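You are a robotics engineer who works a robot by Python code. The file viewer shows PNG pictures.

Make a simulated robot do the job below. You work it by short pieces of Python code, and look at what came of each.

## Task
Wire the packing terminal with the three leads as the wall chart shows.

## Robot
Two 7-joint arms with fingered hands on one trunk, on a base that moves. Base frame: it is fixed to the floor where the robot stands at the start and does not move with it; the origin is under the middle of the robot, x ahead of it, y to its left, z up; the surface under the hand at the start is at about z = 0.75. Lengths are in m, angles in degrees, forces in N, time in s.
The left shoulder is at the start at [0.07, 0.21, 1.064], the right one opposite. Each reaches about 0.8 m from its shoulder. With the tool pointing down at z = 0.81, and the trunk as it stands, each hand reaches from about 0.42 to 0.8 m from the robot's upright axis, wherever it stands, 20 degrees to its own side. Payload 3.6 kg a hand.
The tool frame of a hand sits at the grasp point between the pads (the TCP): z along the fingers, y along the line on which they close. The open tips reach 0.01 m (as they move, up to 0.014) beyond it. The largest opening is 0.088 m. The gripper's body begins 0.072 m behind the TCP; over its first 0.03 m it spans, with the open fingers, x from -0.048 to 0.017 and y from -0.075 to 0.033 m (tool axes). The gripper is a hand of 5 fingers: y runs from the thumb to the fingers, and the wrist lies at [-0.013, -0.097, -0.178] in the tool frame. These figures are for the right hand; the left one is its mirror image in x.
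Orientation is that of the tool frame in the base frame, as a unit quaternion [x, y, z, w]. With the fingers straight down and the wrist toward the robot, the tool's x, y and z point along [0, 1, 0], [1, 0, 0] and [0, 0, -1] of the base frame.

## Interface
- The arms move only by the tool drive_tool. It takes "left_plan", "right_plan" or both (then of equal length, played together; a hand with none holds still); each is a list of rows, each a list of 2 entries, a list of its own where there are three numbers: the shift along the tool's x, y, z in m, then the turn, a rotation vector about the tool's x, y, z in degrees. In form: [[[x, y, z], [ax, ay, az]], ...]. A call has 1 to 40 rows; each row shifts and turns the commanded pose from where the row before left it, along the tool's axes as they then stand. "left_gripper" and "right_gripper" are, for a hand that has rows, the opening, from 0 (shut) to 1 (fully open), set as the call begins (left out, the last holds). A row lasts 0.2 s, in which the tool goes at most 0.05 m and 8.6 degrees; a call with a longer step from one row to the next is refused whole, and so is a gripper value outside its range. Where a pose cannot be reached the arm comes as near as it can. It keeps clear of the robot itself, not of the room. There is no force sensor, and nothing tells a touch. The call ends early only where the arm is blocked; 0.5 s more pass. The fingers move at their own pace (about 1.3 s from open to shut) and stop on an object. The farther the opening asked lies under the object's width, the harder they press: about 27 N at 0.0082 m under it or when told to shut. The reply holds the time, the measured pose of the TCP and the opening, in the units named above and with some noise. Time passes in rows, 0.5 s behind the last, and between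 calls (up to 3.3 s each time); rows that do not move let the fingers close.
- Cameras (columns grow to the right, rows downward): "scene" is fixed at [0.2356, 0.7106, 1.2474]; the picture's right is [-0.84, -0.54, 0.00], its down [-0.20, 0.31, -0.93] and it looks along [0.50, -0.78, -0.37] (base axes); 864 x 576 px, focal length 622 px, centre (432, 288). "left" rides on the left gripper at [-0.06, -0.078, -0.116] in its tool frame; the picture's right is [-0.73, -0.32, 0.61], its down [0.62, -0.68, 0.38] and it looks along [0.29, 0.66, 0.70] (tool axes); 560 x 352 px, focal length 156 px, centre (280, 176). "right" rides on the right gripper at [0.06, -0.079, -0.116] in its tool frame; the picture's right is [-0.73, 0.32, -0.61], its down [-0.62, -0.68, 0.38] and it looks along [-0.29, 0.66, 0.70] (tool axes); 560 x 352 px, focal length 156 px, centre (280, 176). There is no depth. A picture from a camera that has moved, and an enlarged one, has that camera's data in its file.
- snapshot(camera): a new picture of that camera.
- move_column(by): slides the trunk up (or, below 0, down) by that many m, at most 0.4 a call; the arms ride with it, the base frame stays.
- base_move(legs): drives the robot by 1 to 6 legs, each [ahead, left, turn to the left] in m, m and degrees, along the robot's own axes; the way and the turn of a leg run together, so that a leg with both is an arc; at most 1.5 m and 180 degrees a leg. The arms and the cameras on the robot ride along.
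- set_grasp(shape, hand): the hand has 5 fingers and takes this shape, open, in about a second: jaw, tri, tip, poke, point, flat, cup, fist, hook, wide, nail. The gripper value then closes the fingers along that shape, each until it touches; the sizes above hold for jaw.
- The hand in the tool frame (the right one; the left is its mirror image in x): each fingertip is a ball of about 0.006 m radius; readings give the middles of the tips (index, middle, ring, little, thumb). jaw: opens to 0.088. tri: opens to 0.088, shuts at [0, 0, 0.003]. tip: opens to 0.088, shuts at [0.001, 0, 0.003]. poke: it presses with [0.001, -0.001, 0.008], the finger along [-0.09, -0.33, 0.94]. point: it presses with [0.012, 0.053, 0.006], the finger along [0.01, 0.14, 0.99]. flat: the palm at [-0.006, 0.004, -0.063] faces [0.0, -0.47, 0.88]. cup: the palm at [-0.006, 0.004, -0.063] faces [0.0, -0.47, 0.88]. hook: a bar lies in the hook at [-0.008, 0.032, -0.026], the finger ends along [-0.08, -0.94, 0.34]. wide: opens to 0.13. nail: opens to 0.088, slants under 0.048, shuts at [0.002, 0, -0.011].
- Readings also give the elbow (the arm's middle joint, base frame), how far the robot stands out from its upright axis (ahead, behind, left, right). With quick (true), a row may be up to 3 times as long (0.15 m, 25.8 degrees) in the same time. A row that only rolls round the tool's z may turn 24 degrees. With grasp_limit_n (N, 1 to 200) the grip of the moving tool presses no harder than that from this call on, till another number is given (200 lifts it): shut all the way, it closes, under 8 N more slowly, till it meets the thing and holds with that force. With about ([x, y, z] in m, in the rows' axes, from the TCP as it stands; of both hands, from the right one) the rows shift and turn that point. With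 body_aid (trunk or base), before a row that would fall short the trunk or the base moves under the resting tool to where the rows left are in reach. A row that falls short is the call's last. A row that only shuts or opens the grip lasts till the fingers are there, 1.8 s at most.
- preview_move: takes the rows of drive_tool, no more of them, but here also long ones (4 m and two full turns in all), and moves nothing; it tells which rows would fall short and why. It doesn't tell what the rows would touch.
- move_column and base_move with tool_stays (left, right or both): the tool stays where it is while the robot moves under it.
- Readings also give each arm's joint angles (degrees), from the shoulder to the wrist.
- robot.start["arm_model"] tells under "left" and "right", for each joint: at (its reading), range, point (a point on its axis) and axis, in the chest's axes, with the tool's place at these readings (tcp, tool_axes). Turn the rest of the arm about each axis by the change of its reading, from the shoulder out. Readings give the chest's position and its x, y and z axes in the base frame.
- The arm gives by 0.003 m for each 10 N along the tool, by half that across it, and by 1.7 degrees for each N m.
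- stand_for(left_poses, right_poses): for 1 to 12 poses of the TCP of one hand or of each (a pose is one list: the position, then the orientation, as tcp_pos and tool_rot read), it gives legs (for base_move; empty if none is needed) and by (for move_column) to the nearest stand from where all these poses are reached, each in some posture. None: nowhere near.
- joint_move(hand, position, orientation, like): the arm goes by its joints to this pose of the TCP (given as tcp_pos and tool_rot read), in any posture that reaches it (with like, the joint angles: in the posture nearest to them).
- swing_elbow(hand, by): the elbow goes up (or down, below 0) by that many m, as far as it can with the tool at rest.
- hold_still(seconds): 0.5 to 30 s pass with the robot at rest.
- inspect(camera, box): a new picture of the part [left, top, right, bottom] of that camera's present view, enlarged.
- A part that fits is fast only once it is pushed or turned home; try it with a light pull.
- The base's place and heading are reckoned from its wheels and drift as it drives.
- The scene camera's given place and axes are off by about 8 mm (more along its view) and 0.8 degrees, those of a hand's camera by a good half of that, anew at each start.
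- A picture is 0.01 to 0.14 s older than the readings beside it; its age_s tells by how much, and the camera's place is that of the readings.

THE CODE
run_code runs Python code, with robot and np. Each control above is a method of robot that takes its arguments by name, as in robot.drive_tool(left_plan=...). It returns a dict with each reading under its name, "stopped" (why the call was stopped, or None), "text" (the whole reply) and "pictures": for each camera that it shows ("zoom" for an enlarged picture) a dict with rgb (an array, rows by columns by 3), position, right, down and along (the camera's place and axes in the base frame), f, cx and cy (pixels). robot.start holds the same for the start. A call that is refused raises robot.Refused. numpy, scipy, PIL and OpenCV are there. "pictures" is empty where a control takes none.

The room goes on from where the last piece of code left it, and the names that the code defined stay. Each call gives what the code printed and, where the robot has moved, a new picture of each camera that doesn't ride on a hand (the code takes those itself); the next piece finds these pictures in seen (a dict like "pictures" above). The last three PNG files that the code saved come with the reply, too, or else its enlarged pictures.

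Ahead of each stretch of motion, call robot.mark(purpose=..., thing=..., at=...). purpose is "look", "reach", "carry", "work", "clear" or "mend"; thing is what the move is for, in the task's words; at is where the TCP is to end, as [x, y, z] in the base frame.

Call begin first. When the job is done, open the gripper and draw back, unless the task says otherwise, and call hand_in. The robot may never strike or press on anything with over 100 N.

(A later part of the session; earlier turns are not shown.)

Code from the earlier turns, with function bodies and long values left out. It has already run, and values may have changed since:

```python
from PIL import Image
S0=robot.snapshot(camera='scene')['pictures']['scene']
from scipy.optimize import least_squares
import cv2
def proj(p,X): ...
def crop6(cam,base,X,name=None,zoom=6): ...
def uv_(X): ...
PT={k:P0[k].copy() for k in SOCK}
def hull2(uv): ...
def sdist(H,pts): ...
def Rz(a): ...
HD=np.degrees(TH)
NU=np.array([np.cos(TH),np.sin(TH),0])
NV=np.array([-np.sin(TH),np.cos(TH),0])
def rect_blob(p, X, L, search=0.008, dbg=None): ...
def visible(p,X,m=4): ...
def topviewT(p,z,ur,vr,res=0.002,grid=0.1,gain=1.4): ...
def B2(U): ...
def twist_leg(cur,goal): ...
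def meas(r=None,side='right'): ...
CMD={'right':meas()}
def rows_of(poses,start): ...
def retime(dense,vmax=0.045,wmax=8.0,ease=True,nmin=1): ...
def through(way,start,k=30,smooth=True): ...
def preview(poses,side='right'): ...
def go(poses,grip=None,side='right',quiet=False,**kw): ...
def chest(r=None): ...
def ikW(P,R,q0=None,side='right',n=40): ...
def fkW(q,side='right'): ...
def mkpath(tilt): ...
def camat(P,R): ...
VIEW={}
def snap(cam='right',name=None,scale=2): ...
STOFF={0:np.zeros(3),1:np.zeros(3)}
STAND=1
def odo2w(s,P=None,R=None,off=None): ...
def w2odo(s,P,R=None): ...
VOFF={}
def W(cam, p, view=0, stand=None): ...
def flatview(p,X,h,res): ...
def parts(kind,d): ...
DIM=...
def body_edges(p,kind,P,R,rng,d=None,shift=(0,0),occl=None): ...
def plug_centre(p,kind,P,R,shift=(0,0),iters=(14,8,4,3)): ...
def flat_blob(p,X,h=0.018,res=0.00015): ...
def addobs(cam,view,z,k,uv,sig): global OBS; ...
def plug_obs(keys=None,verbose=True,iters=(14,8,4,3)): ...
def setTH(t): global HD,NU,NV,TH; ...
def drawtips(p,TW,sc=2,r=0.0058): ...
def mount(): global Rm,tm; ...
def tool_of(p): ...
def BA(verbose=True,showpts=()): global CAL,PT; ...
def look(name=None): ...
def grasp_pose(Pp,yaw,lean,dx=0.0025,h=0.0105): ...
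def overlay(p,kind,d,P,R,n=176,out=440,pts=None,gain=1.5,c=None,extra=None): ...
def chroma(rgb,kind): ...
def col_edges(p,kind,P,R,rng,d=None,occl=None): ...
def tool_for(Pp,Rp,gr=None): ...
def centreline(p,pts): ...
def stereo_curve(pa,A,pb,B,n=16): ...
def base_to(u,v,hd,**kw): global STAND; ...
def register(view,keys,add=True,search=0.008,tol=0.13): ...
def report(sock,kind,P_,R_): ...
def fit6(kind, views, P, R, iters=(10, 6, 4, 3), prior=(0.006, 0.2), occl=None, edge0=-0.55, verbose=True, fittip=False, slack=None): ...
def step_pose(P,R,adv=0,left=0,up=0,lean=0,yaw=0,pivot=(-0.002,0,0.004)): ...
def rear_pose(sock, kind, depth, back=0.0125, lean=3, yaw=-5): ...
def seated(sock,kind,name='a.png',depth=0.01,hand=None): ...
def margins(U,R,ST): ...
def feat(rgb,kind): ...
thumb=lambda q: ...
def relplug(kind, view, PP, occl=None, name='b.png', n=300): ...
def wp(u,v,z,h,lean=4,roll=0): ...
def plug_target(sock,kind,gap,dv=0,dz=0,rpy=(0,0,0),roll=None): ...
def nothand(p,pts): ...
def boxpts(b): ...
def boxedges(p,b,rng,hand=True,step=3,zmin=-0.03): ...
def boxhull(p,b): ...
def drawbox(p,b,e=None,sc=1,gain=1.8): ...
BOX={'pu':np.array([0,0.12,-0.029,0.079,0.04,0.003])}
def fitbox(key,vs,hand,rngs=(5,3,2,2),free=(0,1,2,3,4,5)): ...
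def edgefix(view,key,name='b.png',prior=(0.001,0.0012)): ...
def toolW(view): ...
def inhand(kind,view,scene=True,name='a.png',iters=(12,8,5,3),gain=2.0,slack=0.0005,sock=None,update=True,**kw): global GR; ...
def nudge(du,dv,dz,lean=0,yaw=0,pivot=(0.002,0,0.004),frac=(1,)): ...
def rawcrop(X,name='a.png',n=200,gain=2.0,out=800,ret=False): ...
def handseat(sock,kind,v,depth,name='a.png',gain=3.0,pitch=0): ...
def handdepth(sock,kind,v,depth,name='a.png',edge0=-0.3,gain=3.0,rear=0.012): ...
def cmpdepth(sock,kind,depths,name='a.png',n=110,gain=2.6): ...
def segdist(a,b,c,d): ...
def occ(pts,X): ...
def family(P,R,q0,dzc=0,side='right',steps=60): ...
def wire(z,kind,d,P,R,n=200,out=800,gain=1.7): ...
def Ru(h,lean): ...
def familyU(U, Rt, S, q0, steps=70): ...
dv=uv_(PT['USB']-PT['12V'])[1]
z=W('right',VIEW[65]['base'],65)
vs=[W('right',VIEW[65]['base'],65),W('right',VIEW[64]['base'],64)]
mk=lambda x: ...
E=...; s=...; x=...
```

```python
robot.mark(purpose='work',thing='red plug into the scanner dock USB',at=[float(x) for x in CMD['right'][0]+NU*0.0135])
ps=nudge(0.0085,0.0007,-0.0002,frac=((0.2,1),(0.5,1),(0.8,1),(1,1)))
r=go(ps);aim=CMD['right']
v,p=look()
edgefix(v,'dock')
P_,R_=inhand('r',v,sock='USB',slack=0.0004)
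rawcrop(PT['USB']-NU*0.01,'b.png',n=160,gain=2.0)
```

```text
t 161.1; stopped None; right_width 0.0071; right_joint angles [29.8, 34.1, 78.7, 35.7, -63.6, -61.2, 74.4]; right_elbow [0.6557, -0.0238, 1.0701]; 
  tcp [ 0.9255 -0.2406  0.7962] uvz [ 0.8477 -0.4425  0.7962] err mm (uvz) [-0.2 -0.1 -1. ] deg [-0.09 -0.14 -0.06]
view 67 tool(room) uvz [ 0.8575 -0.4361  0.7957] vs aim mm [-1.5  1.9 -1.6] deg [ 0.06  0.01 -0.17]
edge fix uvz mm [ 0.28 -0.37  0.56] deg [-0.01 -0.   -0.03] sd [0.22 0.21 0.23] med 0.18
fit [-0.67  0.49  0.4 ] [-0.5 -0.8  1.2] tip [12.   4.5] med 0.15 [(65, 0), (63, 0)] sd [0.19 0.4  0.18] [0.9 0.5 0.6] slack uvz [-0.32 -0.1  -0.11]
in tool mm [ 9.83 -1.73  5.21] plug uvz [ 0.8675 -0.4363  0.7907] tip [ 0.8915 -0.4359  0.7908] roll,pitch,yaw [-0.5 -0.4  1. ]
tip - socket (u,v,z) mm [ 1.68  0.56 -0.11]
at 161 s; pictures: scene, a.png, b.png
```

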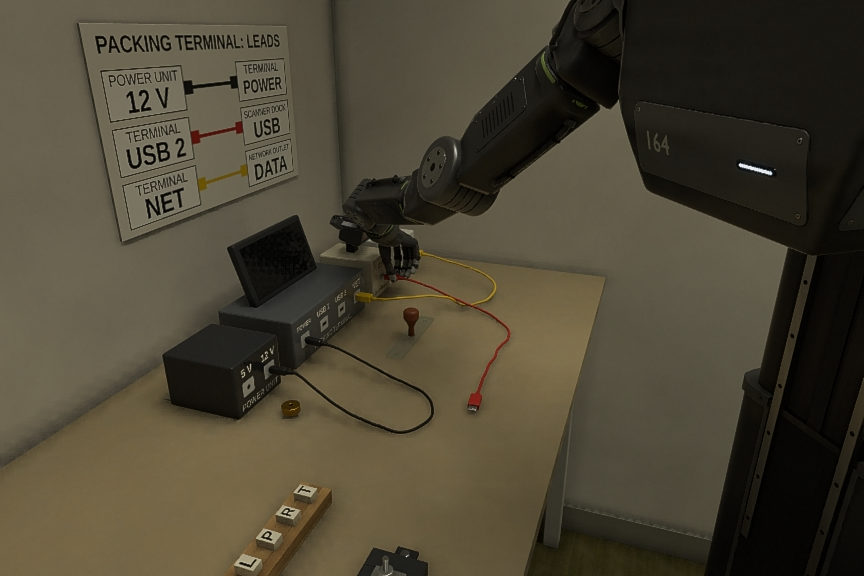

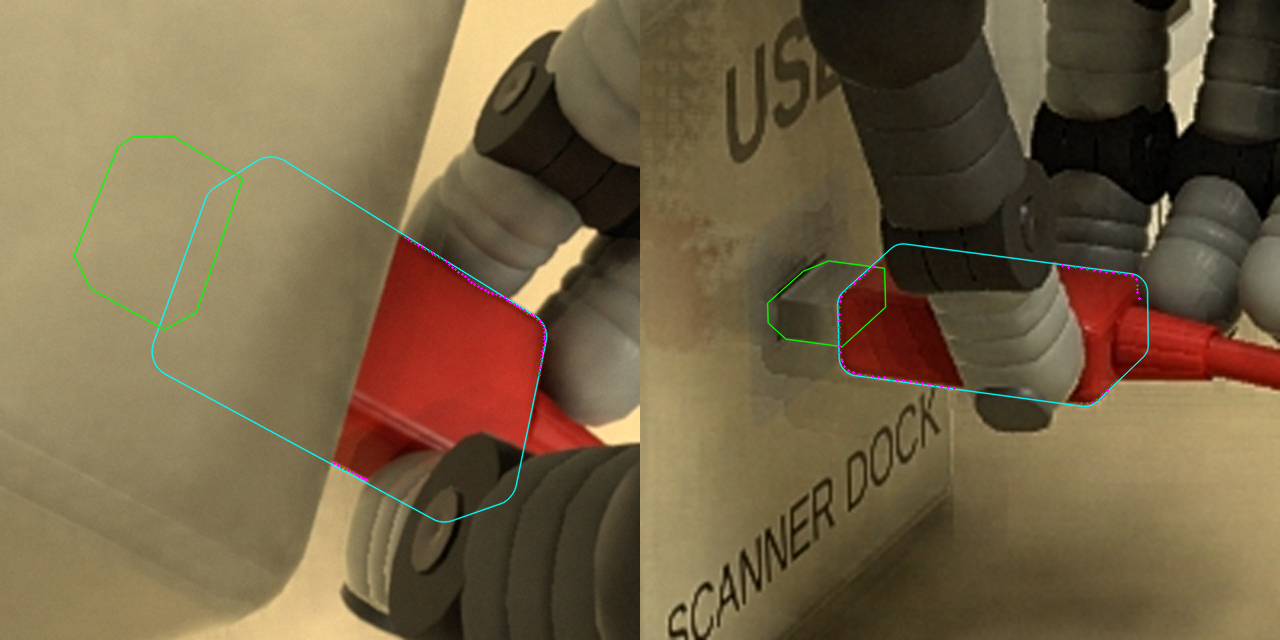

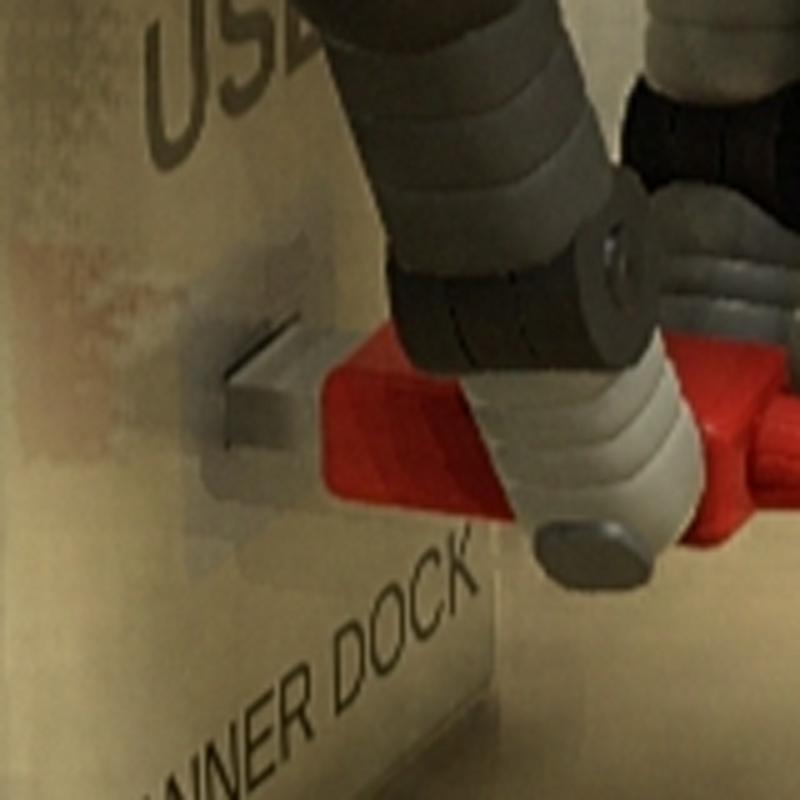

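```python
ps=nudge(0.0128,-0.0004,0.0002,frac=((0.2,1),(0.42,1),(0.64,1),(0.84,1),(1,1)))
t=preview(ps)
if 'every row' in t:
    r=go(ps);aim=CMD['right']
    v,p=look()
    d=seated('USB','r',depth=0.008)
    cmpdepth('USB','r',[0.009,0.008],name='b.png')
```

```text
5 rows: every row is in reach
right fingertips at the last pose, as now bent (base frame): [[0.945, -0.248, 0.793], [0.93, -0.247, 0.794], [0.916, -0.246, 0.798], [0.904, -0.244, 0.808], [0.936, -0.223, 0.793]]
t 162.6; stopped None; right_width 0.0066; right_joint angles [31.8, 39.0, 76.1, 25.7, -65.8, -60.3, 80.2]; right_elbow [0.6705, -0.04, 1.0895]; 
  tcp [ 0.9365 -0.2375  0.797 ] uvz [ 0.8591 -0.4419  0.797 ] err mm (uvz) [-0.1 -1.   1.1] deg [-0.27  0.05 -0.  ]
view 68 tool(room) uvz [ 0.8693 -0.4363  0.7982] vs aim mm [-1.   0.2  2.3] deg [-0.17  0.1  -0.12]
USB depth mm 7.81 gap 1.19 pitch,yaw [2.5 0.1] dz -0.06 med 0.31 66
at 163 s; pictures: scene, a.png, b.png
```

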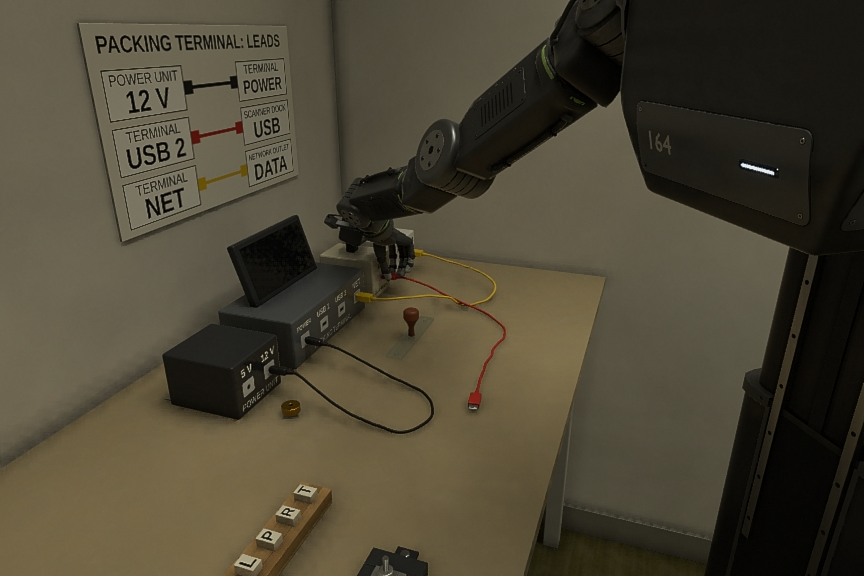

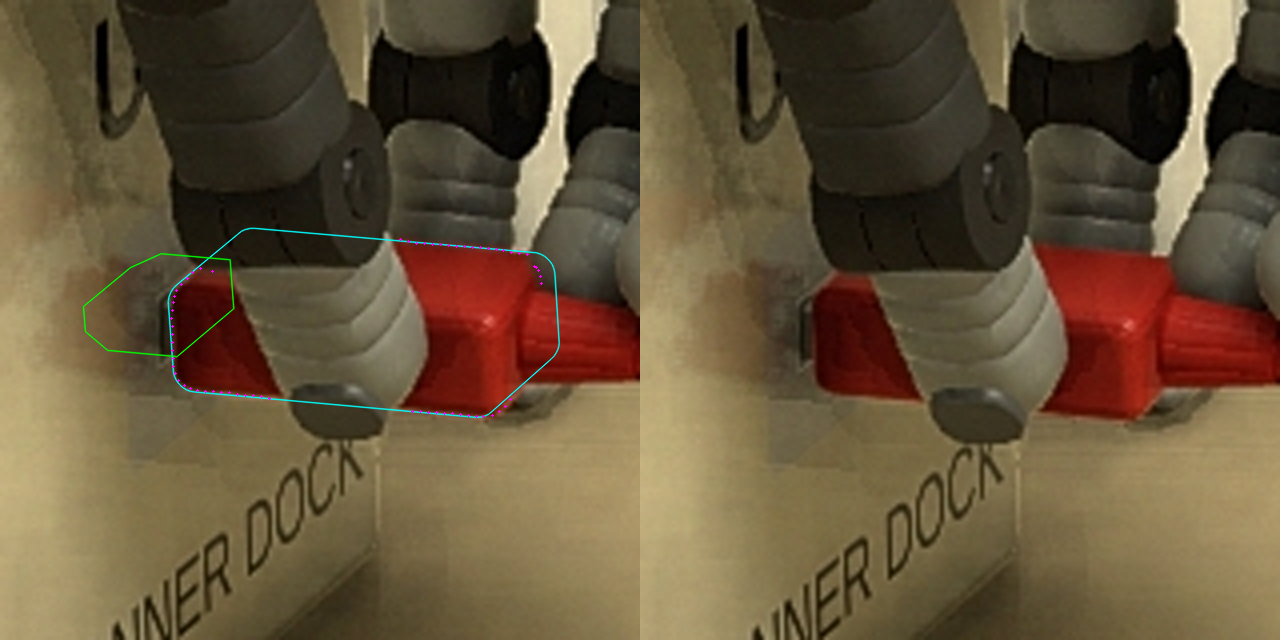

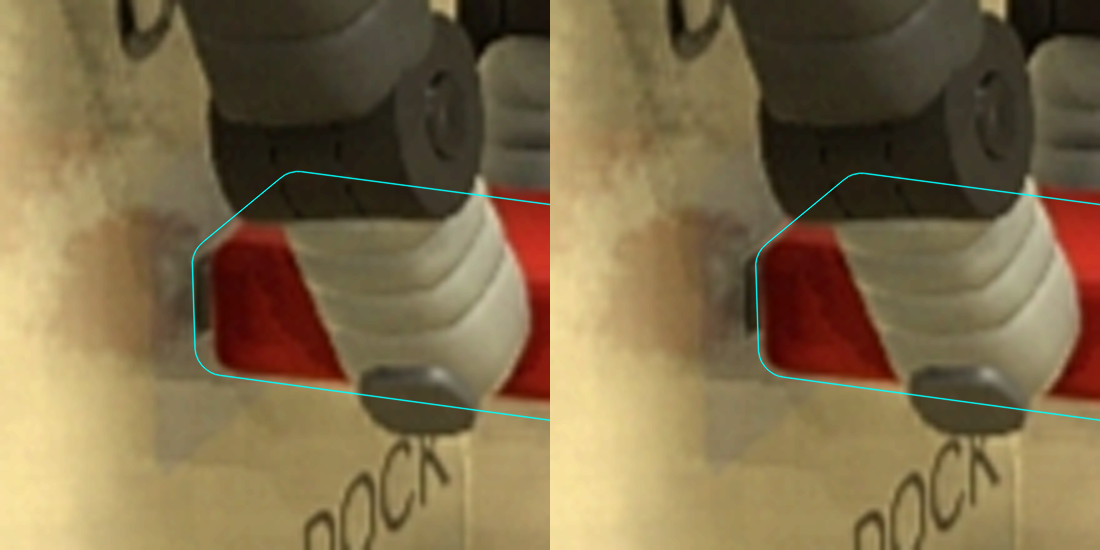

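```python
print(r['right_fingertips'],r['text'][-400:])
z=robot.inspect(camera='scene',box=[310,180,454,276])['pictures']['zoom']
Image.fromarray(np.clip(z['rgb']*2.2,0,255).astype(np.uint8)).resize((1296,864),Image.BICUBIC).save('a.png')
Image.fromarray(cv2.resize(np.clip(VIEW[68]['base']['rgb']*1.8,0,255).astype(np.uint8),(1120,704),interpolation=cv2.INTER_CUBIC)).save('b.png')
rawcrop(PT['USB']-NU*0.025,'c.png',n=200,gain=2.0)
```

```text
[[0.0053, 0.0137, 0.0051], [-0.0111, 0.0125, 0.0038], [-0.0223, 0.008, -0.0001], [-0.0354, 0.006, -0.0104], [-0.0018, -0.011, 0.0025]] , 39.0, 76.1, 25.7, -65.8, -60.3, 80.2]
right_elbow: [0.6705, -0.04, 1.0895]
right joints allow a turn about the tool's z of: [0.0, -110.0]
trunk travel left (down, up): [-0.807, 0.133]
robot x, y, heading: [0.2246, 0.1056, 47.2]
stands out: [0.605, 0.267, 0.472, 0.79]
chest position: [0.2262, 0.1048, 1.2724]
chest axes: [[0.6739, 0.7389, -0.0005], [-0.7389, 0.6739, 0.0002], [0.0004, 0.0002, 1.0]]
at 163 s; pictures: a.png, b.png, c.png
```

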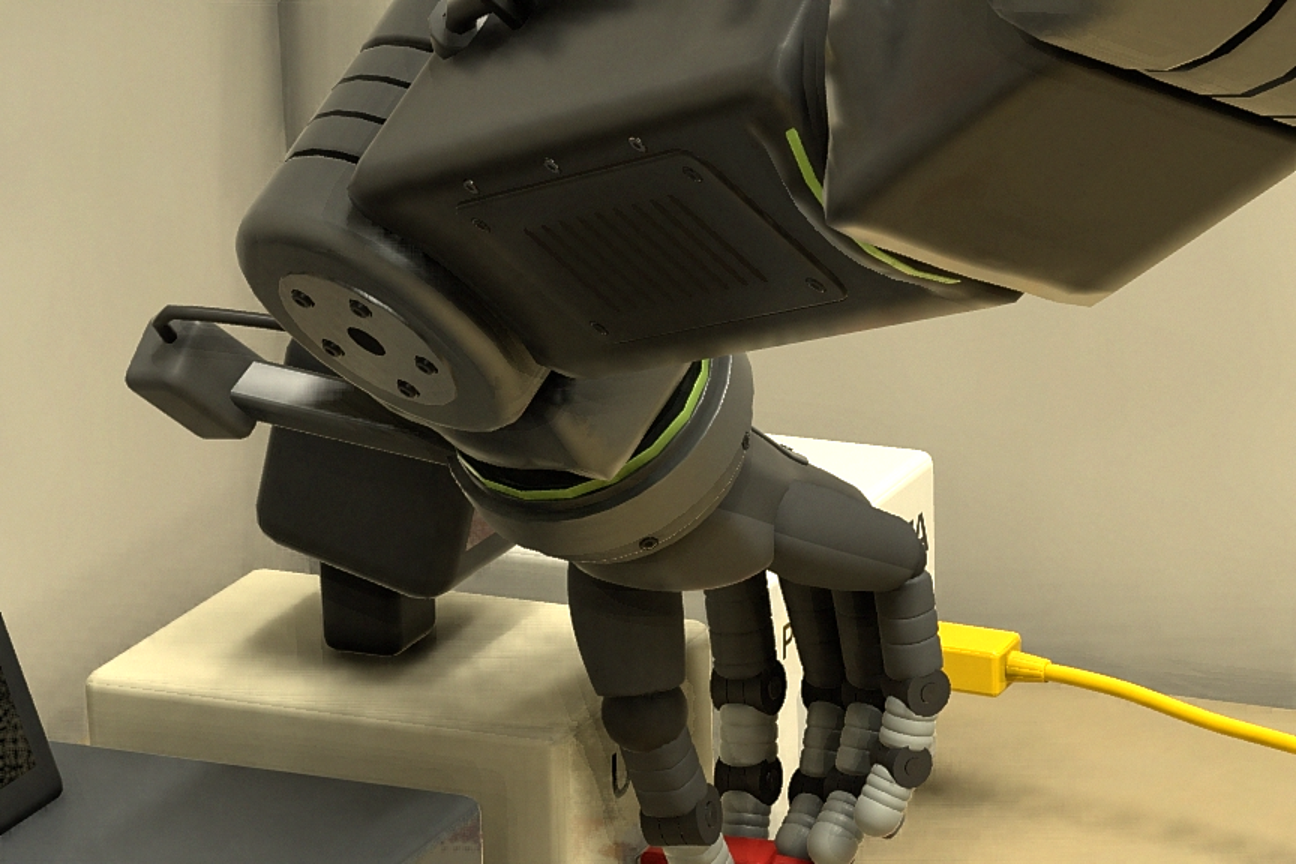

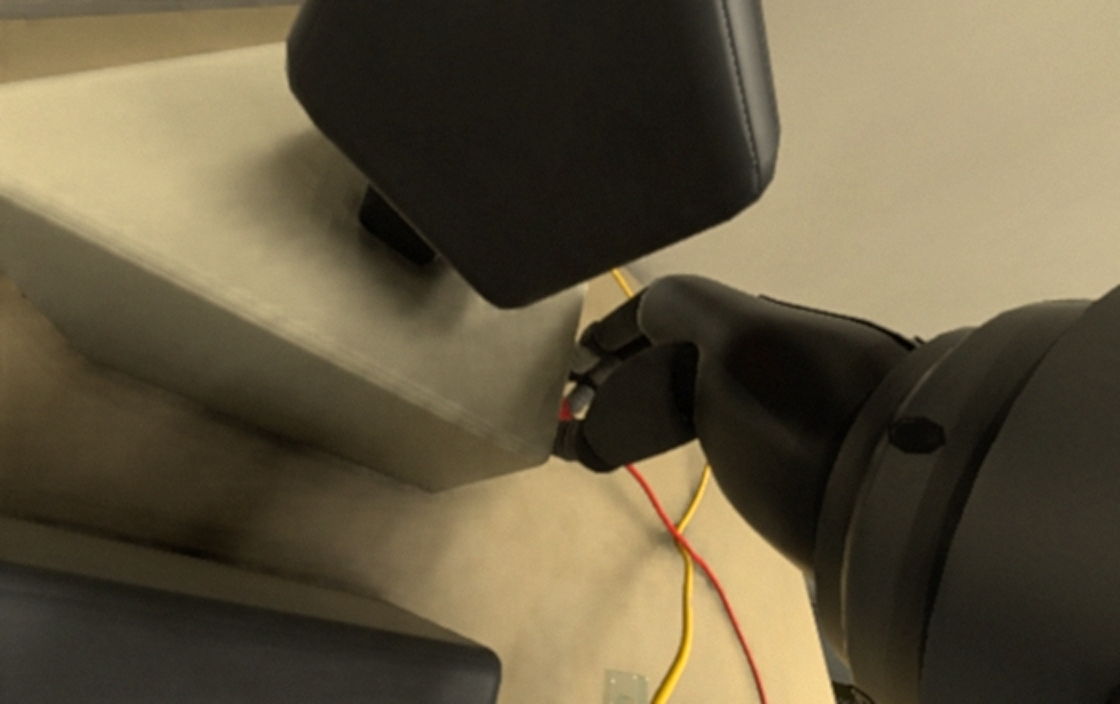

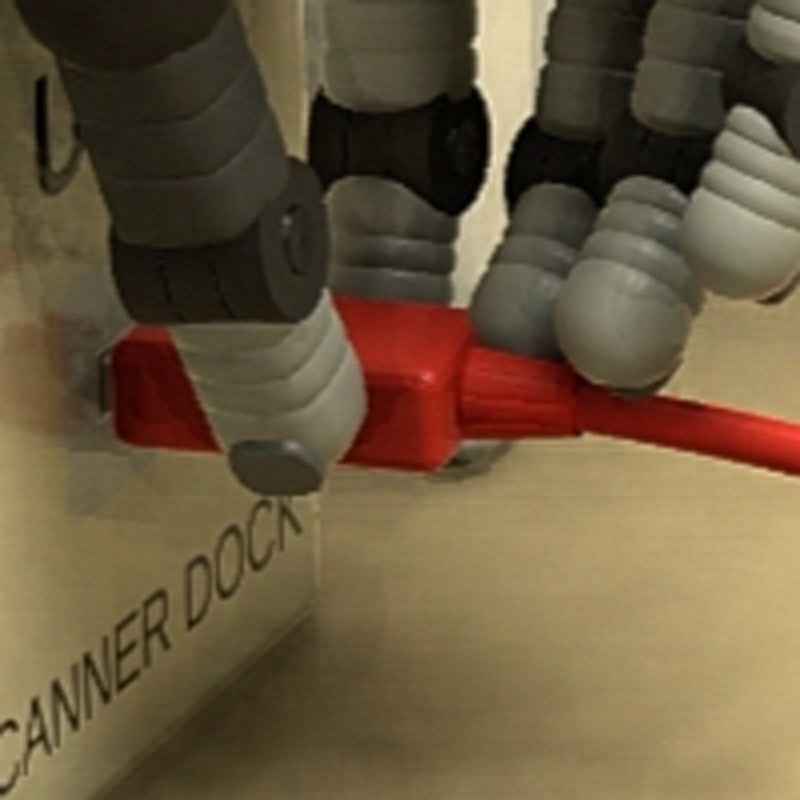

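```python
ps=nudge(0.0032,0,-0.0008,lean=1.0,frac=(0.6,1))
t=preview(ps)
if 'every row' in t:
    r=go(ps);aim2=CMD['right'];print(r['right_fingertips'])
    v,p=look()
    d=seated('USB','r',depth=0.008)
    cmpdepth('USB','r',[0.009,0.008],name='b.png')
```

```text
2 rows: every row is in reach
right fingertips at the last pose, as now bent (base frame): [[0.948, -0.249, 0.791], [0.932, -0.249, 0.792], [0.919, -0.245, 0.796], [0.906, -0.244, 0.807], [0.94, -0.224, 0.792]]
t 163.4; stopped None; right_width 0.0066; right_joint angles [31.9, 39.6, 76.0, 24.4, -65.7, -59.6, 80.9]; right_elbow [0.6699, -0.044, 1.0902]; 
  tcp [ 0.9365 -0.2377  0.7973] uvz [ 0.8591 -0.4421  0.7973] err mm (uvz) [-2.3 -1.4 -0.1] deg [0.06 0.53 0.23]
[[0.0053, 0.0137, 0.0051], [-0.0111, 0.0125, 0.0038], [-0.0223, 0.008, -0.0001], [-0.0354, 0.006, -0.0104], [-0.0018, -0.011, 0.0025]]
view 69 tool(room) uvz [ 0.8696 -0.4367  0.798 ] vs aim mm [-2.8 -0.4  0.6] deg [0.19 0.53 0.19]
USB depth mm 7.81 gap 1.19 pitch,yaw [1.9 0.1] dz -0.05 med 0.3 66
at 163 s; pictures: scene, a.png, b.png
```

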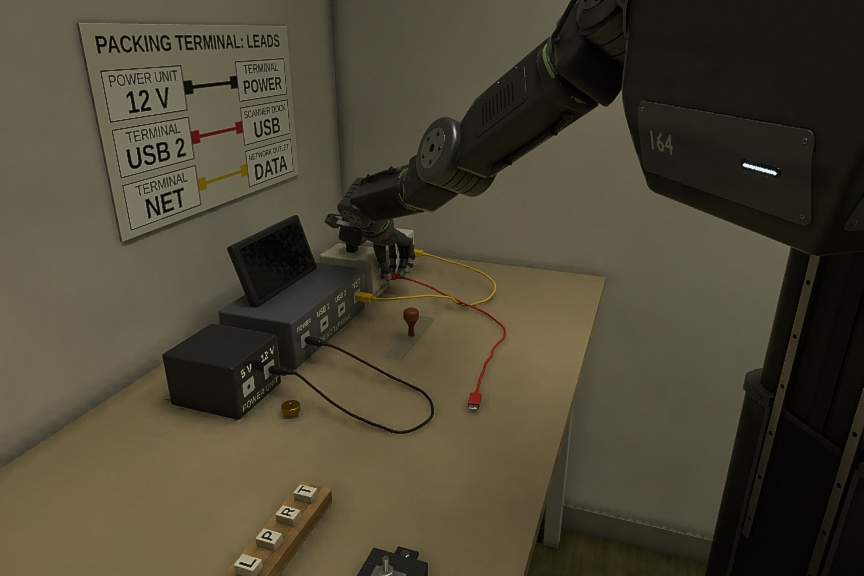

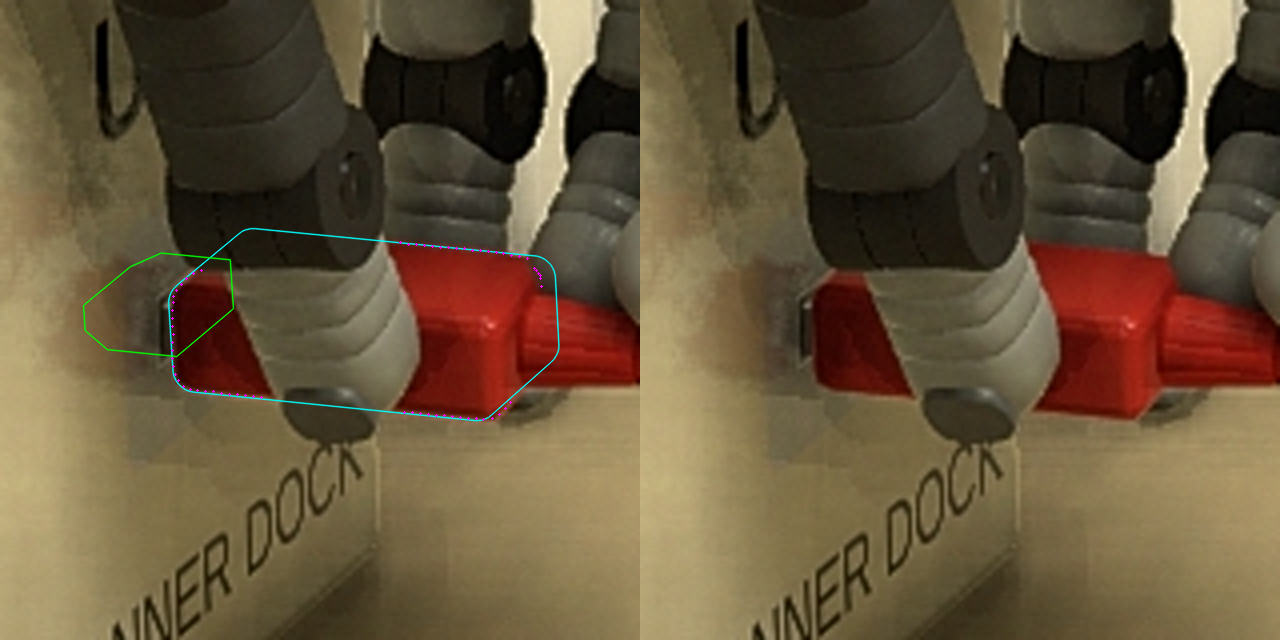

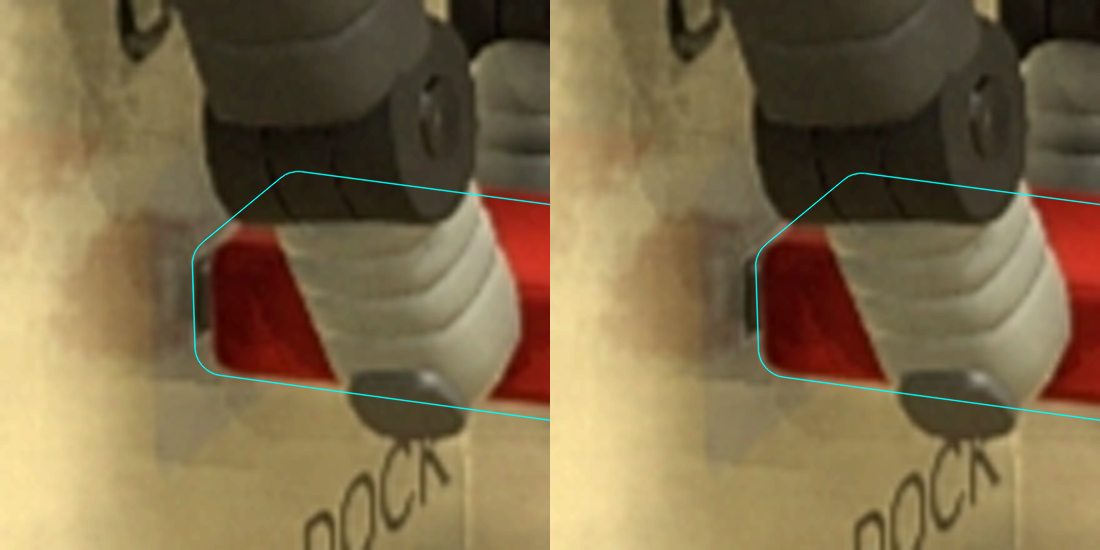

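```python
ps=nudge(-0.0078,0,0,frac=(0.45,0.8,1))
r=go(ps);aim3=CMD['right'];print(r['right_fingertips'])
v,p=look()
d=seated('USB','r',depth=0.008)
cmpdepth('USB','r',[0.009,0.008],name='b.png')
```

```text
t 164.3; stopped None; right_width 0.0066; right_joint angles [30.8, 36.7, 77.4, 30.4, -64.2, -60.1, 77.7]; right_elbow [0.6611, -0.0316, 1.0788]; 
  tcp [ 0.9342 -0.2373  0.7944] uvz [ 0.8569 -0.4412  0.7944] err mm (uvz) [ 6.2 -0.1 -3.6] deg [ 0.25 -0.48  0.06]
[[0.0043, 0.013, 0.0046], [-0.0105, 0.0118, 0.0037], [-0.0223, 0.008, -0.0001], [-0.0354, 0.006, -0.0104], [-0.0005, -0.0124, 0.0031]]
view 70 tool(room) uvz [ 0.8689 -0.4354  0.7964] vs aim mm [ 7.1  1.2 -1.5] deg [ 0.2  -0.53 -0.08]
USB depth mm 8.31 gap 0.69 pitch,yaw [-0.6  0.1] dz -0.32 med 0.3 64
at 164 s; pictures: scene, a.png, b.png
```

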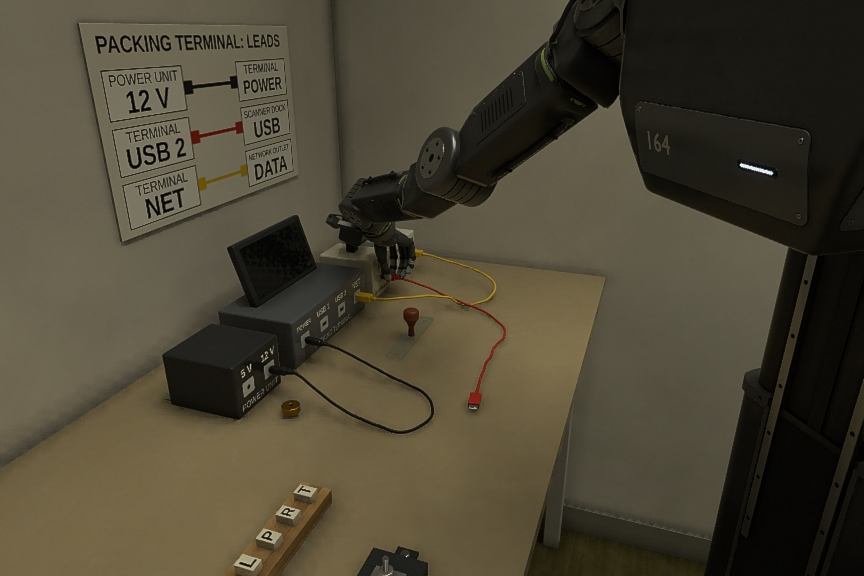

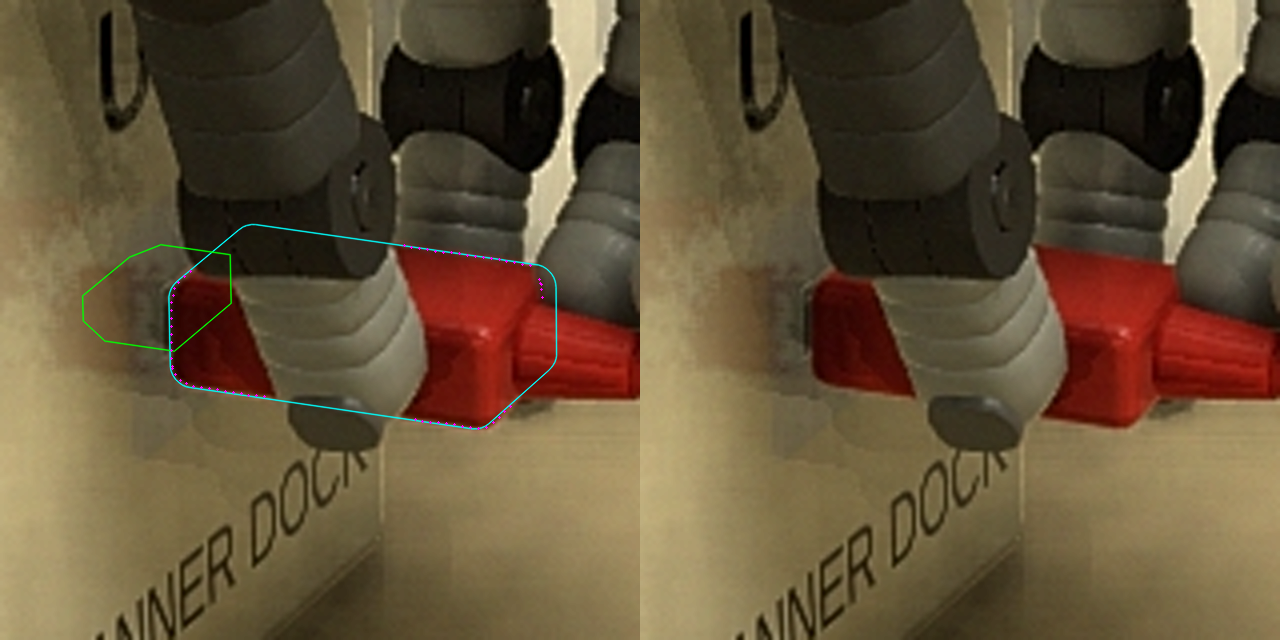

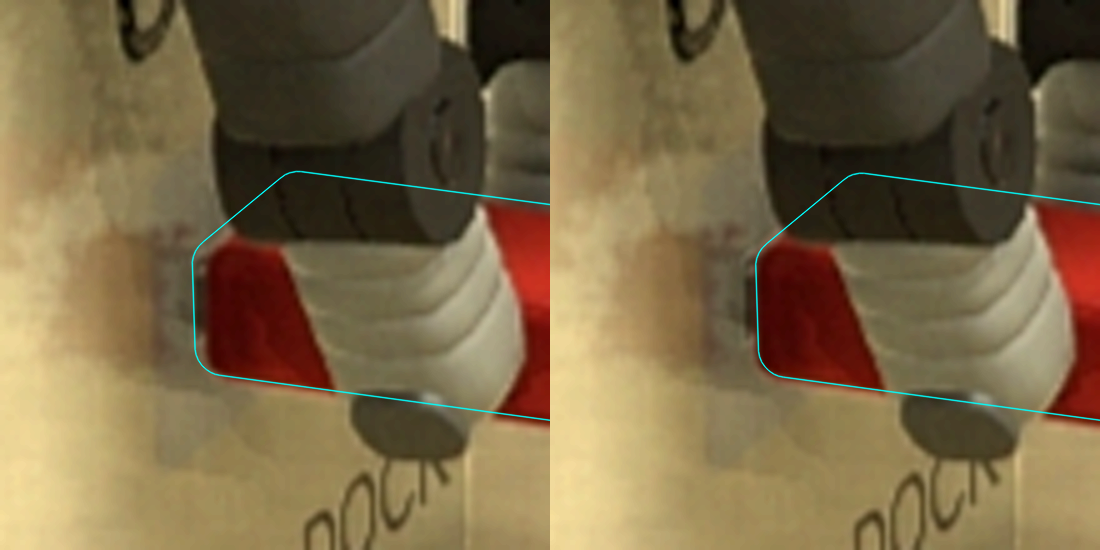

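```python
HOLE={'USB':(0.0133,0.0058),'USB2':(0.0133,0.0058),'12V':(0.0067,0.0067),'POWER':(0.0067,0.0067)}
def gapview(sock,kind,n=64,out=512,gain=2.4,draw=True):
    z=W('scene',crop6('scene',W('scene',S0),PT[sock]));c=proj(z,PT[sock])
    raw=cv2.resize(cv2.getRectSubPix(z['rgb'],(n,n),tuple(map(float,c-0.5))),(out,out),interpolation=cv2.INTER_CUBIC)
    im=np.clip(raw*gain,0,255).astype(np.uint8).copy();f=lambda q:np.round(((q-c)*out/n+out/2-0.5)*16).astype(np.int32)
    if draw:
        Pp=PT[sock]-NU*DIM[kind][0]/2
        cv2.polylines(im,[f(np.asarray(hull2(proj(z,parts(kind,DIM[kind])[0]@Rz(HD).T+Pp))))],True,(0,255,255),1,cv2.LINE_AA,4)
        if sock in HOLE:
            w,h=HOLE[sock];a=np.linspace(0,2*np.pi,40)
            pts=np.array([[-1,-1],[1,-1],[1,1],[-1,1]]) if kind=='r' else np.stack([np.cos(a),np.sin(a)],1)
            cv2.polylines(im,[f(proj(z,PT[sock]+pts[:,:1]*NV*w/2+pts[:,1:]*np.array([0,0,h/2])))],True,(0,255,0),1,cv2.LINE_AA,4)
    return im
L=[('12V','b'),('POWER','b'),('NET','y'),('USB','r')]
Image.fromarray(np.vstack([np.hstack([gapview(s,k,n=80,out=440,draw=dr) for s,k in L]) for dr in (True,False)])).save('a.png')
d=seated('NET','y',depth=0.013,name='b.png')
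```

```text
NET depth mm 13.38 gap -0.38 pitch,yaw [-0.1 -0.1] dz -0.1 med 0.08 129
at 164 s; pictures: a.png, b.png
```

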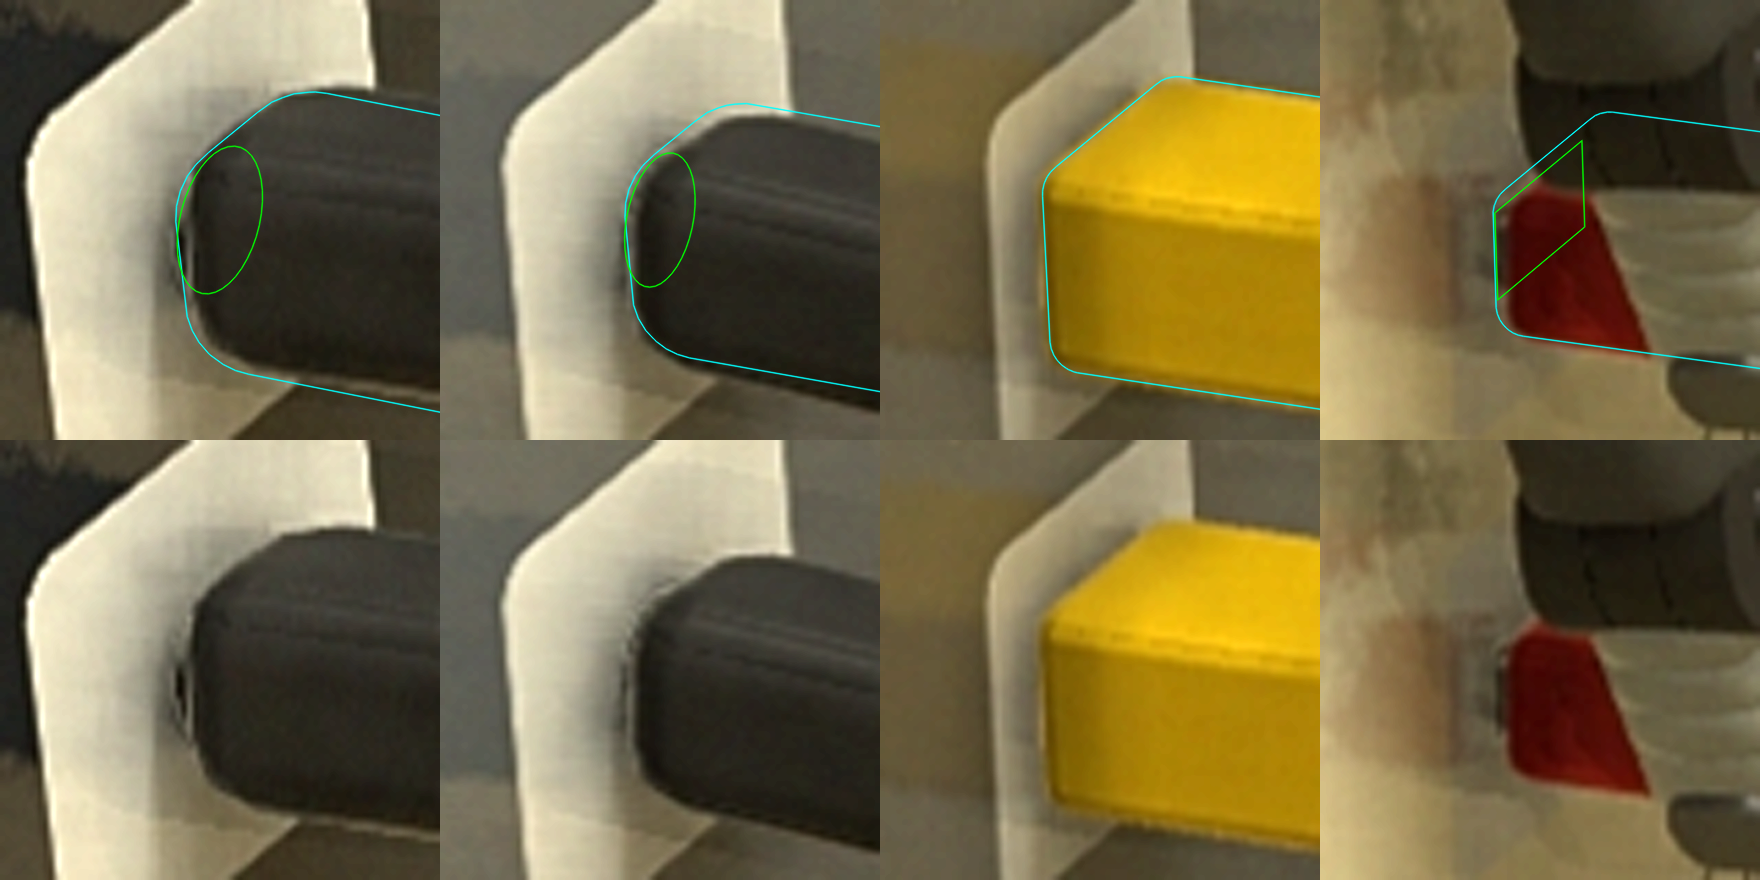

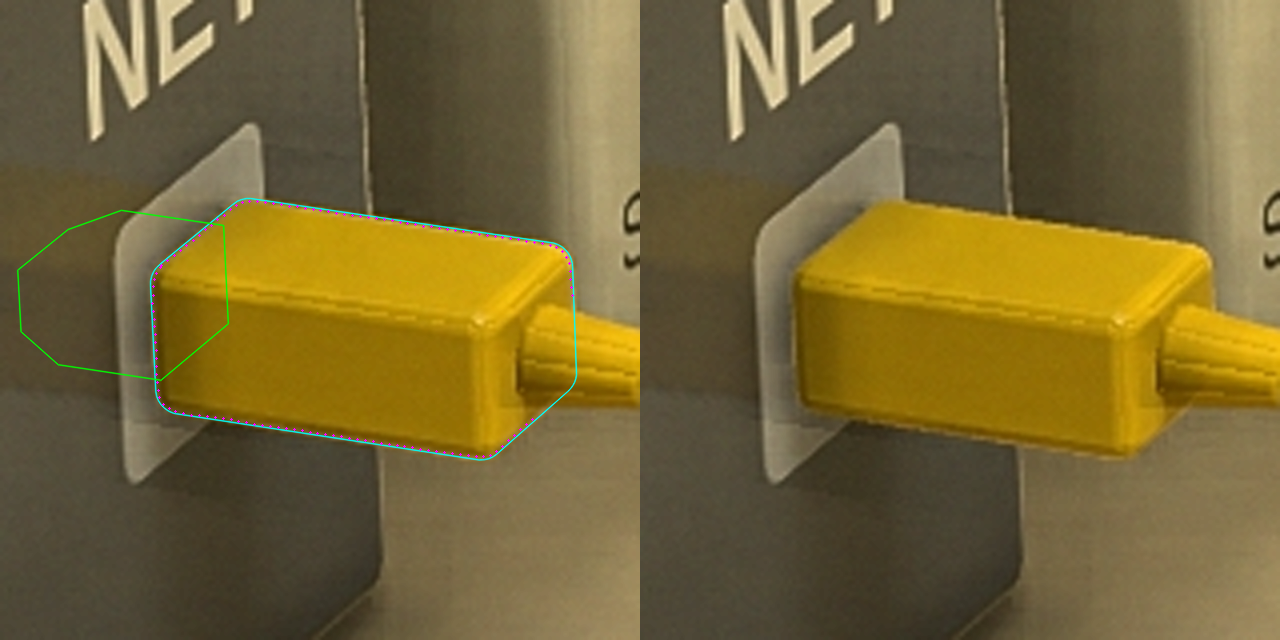

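```python
CMD['right']=(CMD['right'][0]-NU*0.001,CMD['right'][1])
P1,R1=rear_pose('USB','r',0.008,back=0.0125,lean=2,yaw=-5)
print(uv_(odo2w(STAND,P1)[0]))
robot.mark(purpose='reach',thing='shoulders of the red plug in the dock',at=[float(x) for x in P1])
ps=[CMD['right']]*2+retime(through([(P1,R1)],CMD['right']),vmax=0.012,wmax=4)
t=preview(ps)
if 'every row' in t:
    r=go(ps,grip=0.32)
    v,p=look()
    edgefix(v,'dock')
    handseat('USB','r',v,0.008,name='b.png',gain=2)
    d=seated('USB','r',depth=0.008)
    Pt,Rt=toolW(v);rear=PT['USB']+NU*(d-0.009-0.03);print('rear in tool',np.round(Rt.T@(rear-Pt)*1000,1))
```

```text
[ 0.8461 -0.4369  0.7939]
6 rows: every row is in reach
right fingertips at the last pose, as now bent (base frame): [[0.92, -0.256, 0.788], [0.905, -0.257, 0.789], [0.892, -0.254, 0.792], [0.878, -0.254, 0.802], [0.912, -0.231, 0.79]]
t 166.9; stopped None; right_width 0.0267; right_joint angles [26.7, 27.7, 83.2, 49.4, -55.4, -57.9, 62.6]; right_elbow [0.6347, -0.0108, 1.0427]; 
  tcp [ 0.914  -0.2448  0.7918] uvz [ 0.8356 -0.444   0.7918] err mm (uvz) [ 0.5 -2.8 -2.1] deg [-0.25 -0.09  0.49]
view 71 tool(room) uvz [ 0.8466 -0.4381  0.7933] vs aim mm [ 0.4 -1.1 -0.7] deg [-0.25 -0.03  0.36]
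edge fix uvz mm [-0.58 -0.51 -1.85] deg [-0.01 -0.01 -0.01] sd [0.15 0.26 0.21] med 0.08
USB depth mm 8.6 gap 0.4 pitch,yaw [-2.2  3.2] dz -0.05 med 0.17 81
rear in tool [13.1 -3.2  0.9]
at 167 s; pictures: scene, b.png, a.png
```

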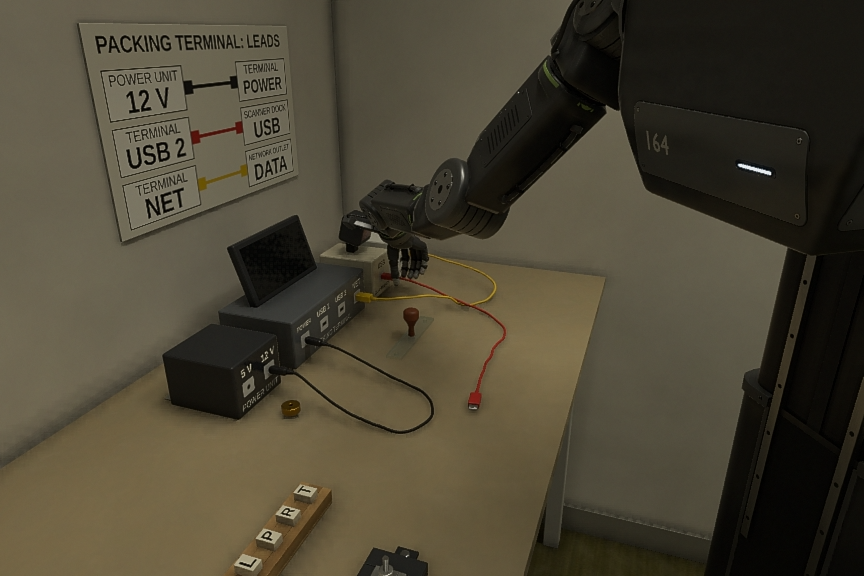

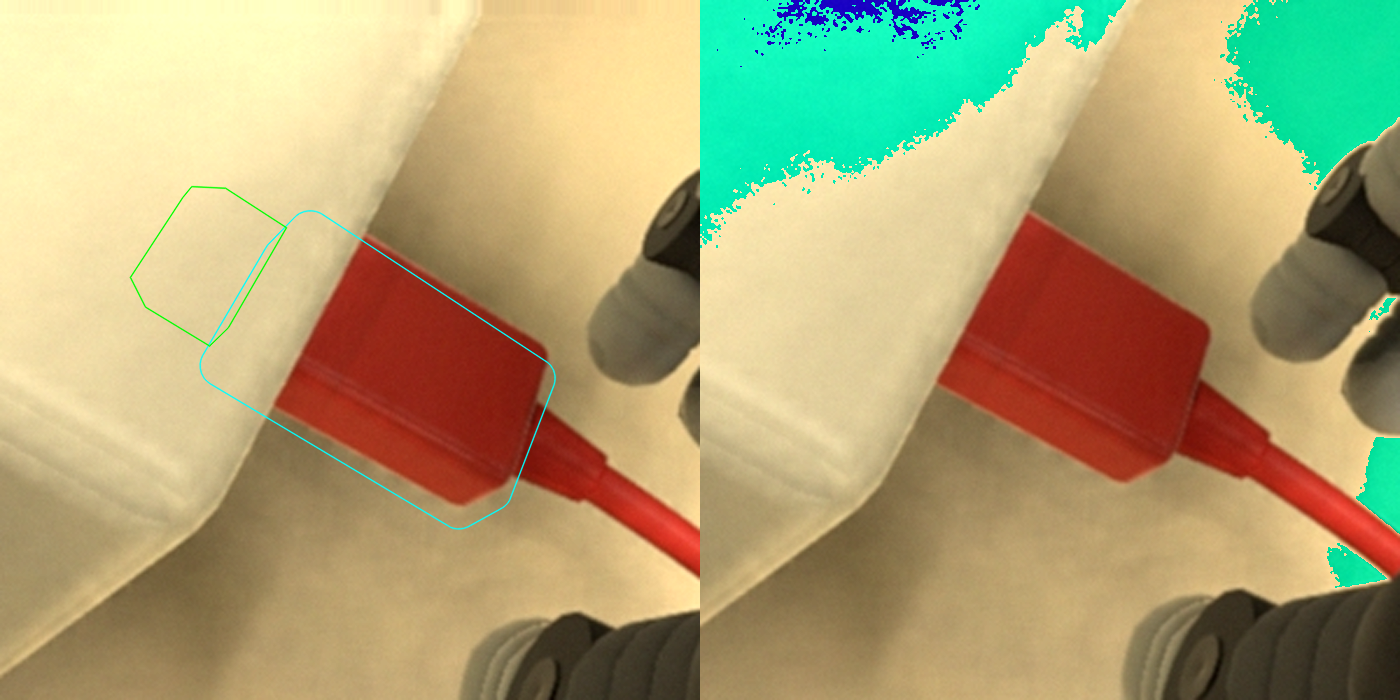

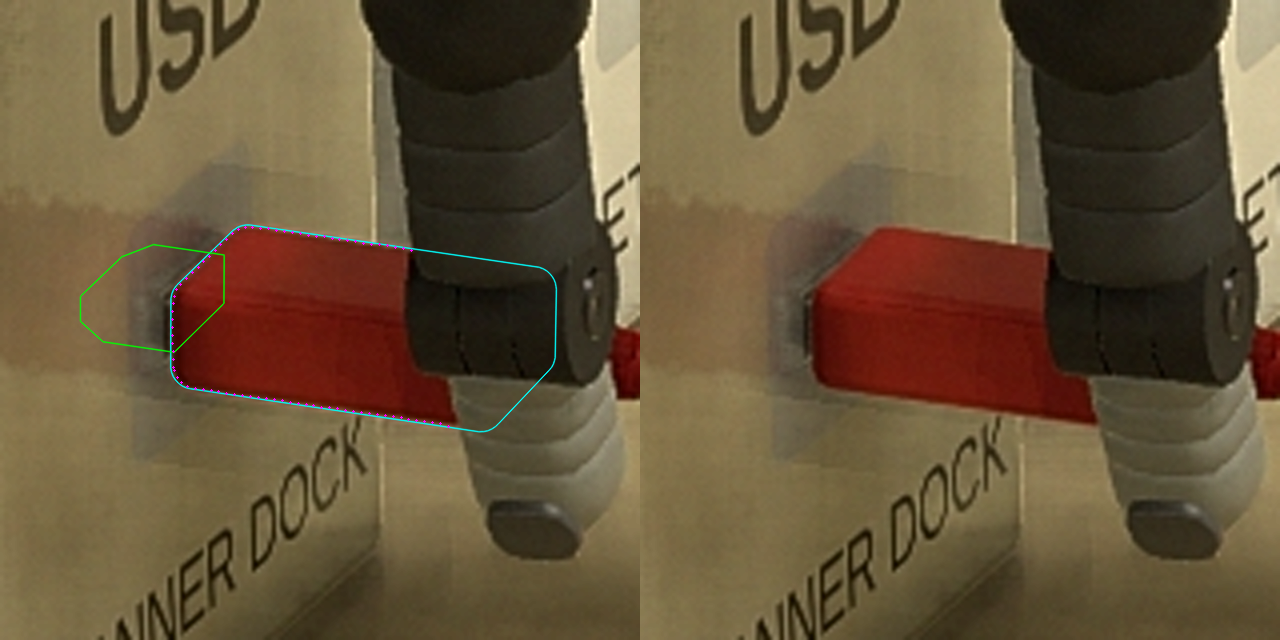

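```python
robot.mark(purpose='work',thing='red plug into the scanner dock USB',at=[float(x) for x in CMD['right'][0]+NU*0.003])
ps=[CMD['right']]*3+nudge(0.0085,0.0012,0.0018,frac=((0.2,0.6),(0.5,1),(0.8,1),(1,1)))
r=go(ps,grip=0.0);aim=CMD['right'];print(r['right_fingertips'])
v,p=look()
edgefix(v,'dock')
handseat('USB','r',v,0.009,name='b.png',gain=2.0)
d=seated('USB','r',depth=0.0085)
```

```text
t 169.9; stopped None; right_width 0.0001; right_joint angles [27.3, 29.0, 82.4, 46.9, -56.4, -57.9, 64.3]; right_elbow [0.635, -0.015, 1.0468]; 
  tcp [ 0.917  -0.2426  0.7925] uvz [ 0.839  -0.4425  0.7925] err mm (uvz) [-5.  -1.3 -2.6] deg [-0.02  0.11 -0.11]
[[0.0025, 0.0042, 0.0046], [-0.0093, 0.0019, 0.0038], [-0.0228, -0.002, 0.0008], [-0.0362, 0.0004, -0.0106], [-0.0027, -0.0098, 0.003]]
view 72 tool(room) uvz [ 0.8501 -0.4383  0.7944] vs aim mm [-4.9 -1.4 -0.7] deg [-0.05  0.3  -0.13]
edge fix uvz mm [ 0.04 -0.73 -1.54] deg [ 0.01 -0.01  0.03] sd [0.18 0.24 0.2 ] med 0.08
USB depth mm 9.1 gap -0.1 pitch,yaw [-3.4 -1.7] dz -0.43 med 0.11 95
at 170 s; pictures: scene, b.png, a.png
```

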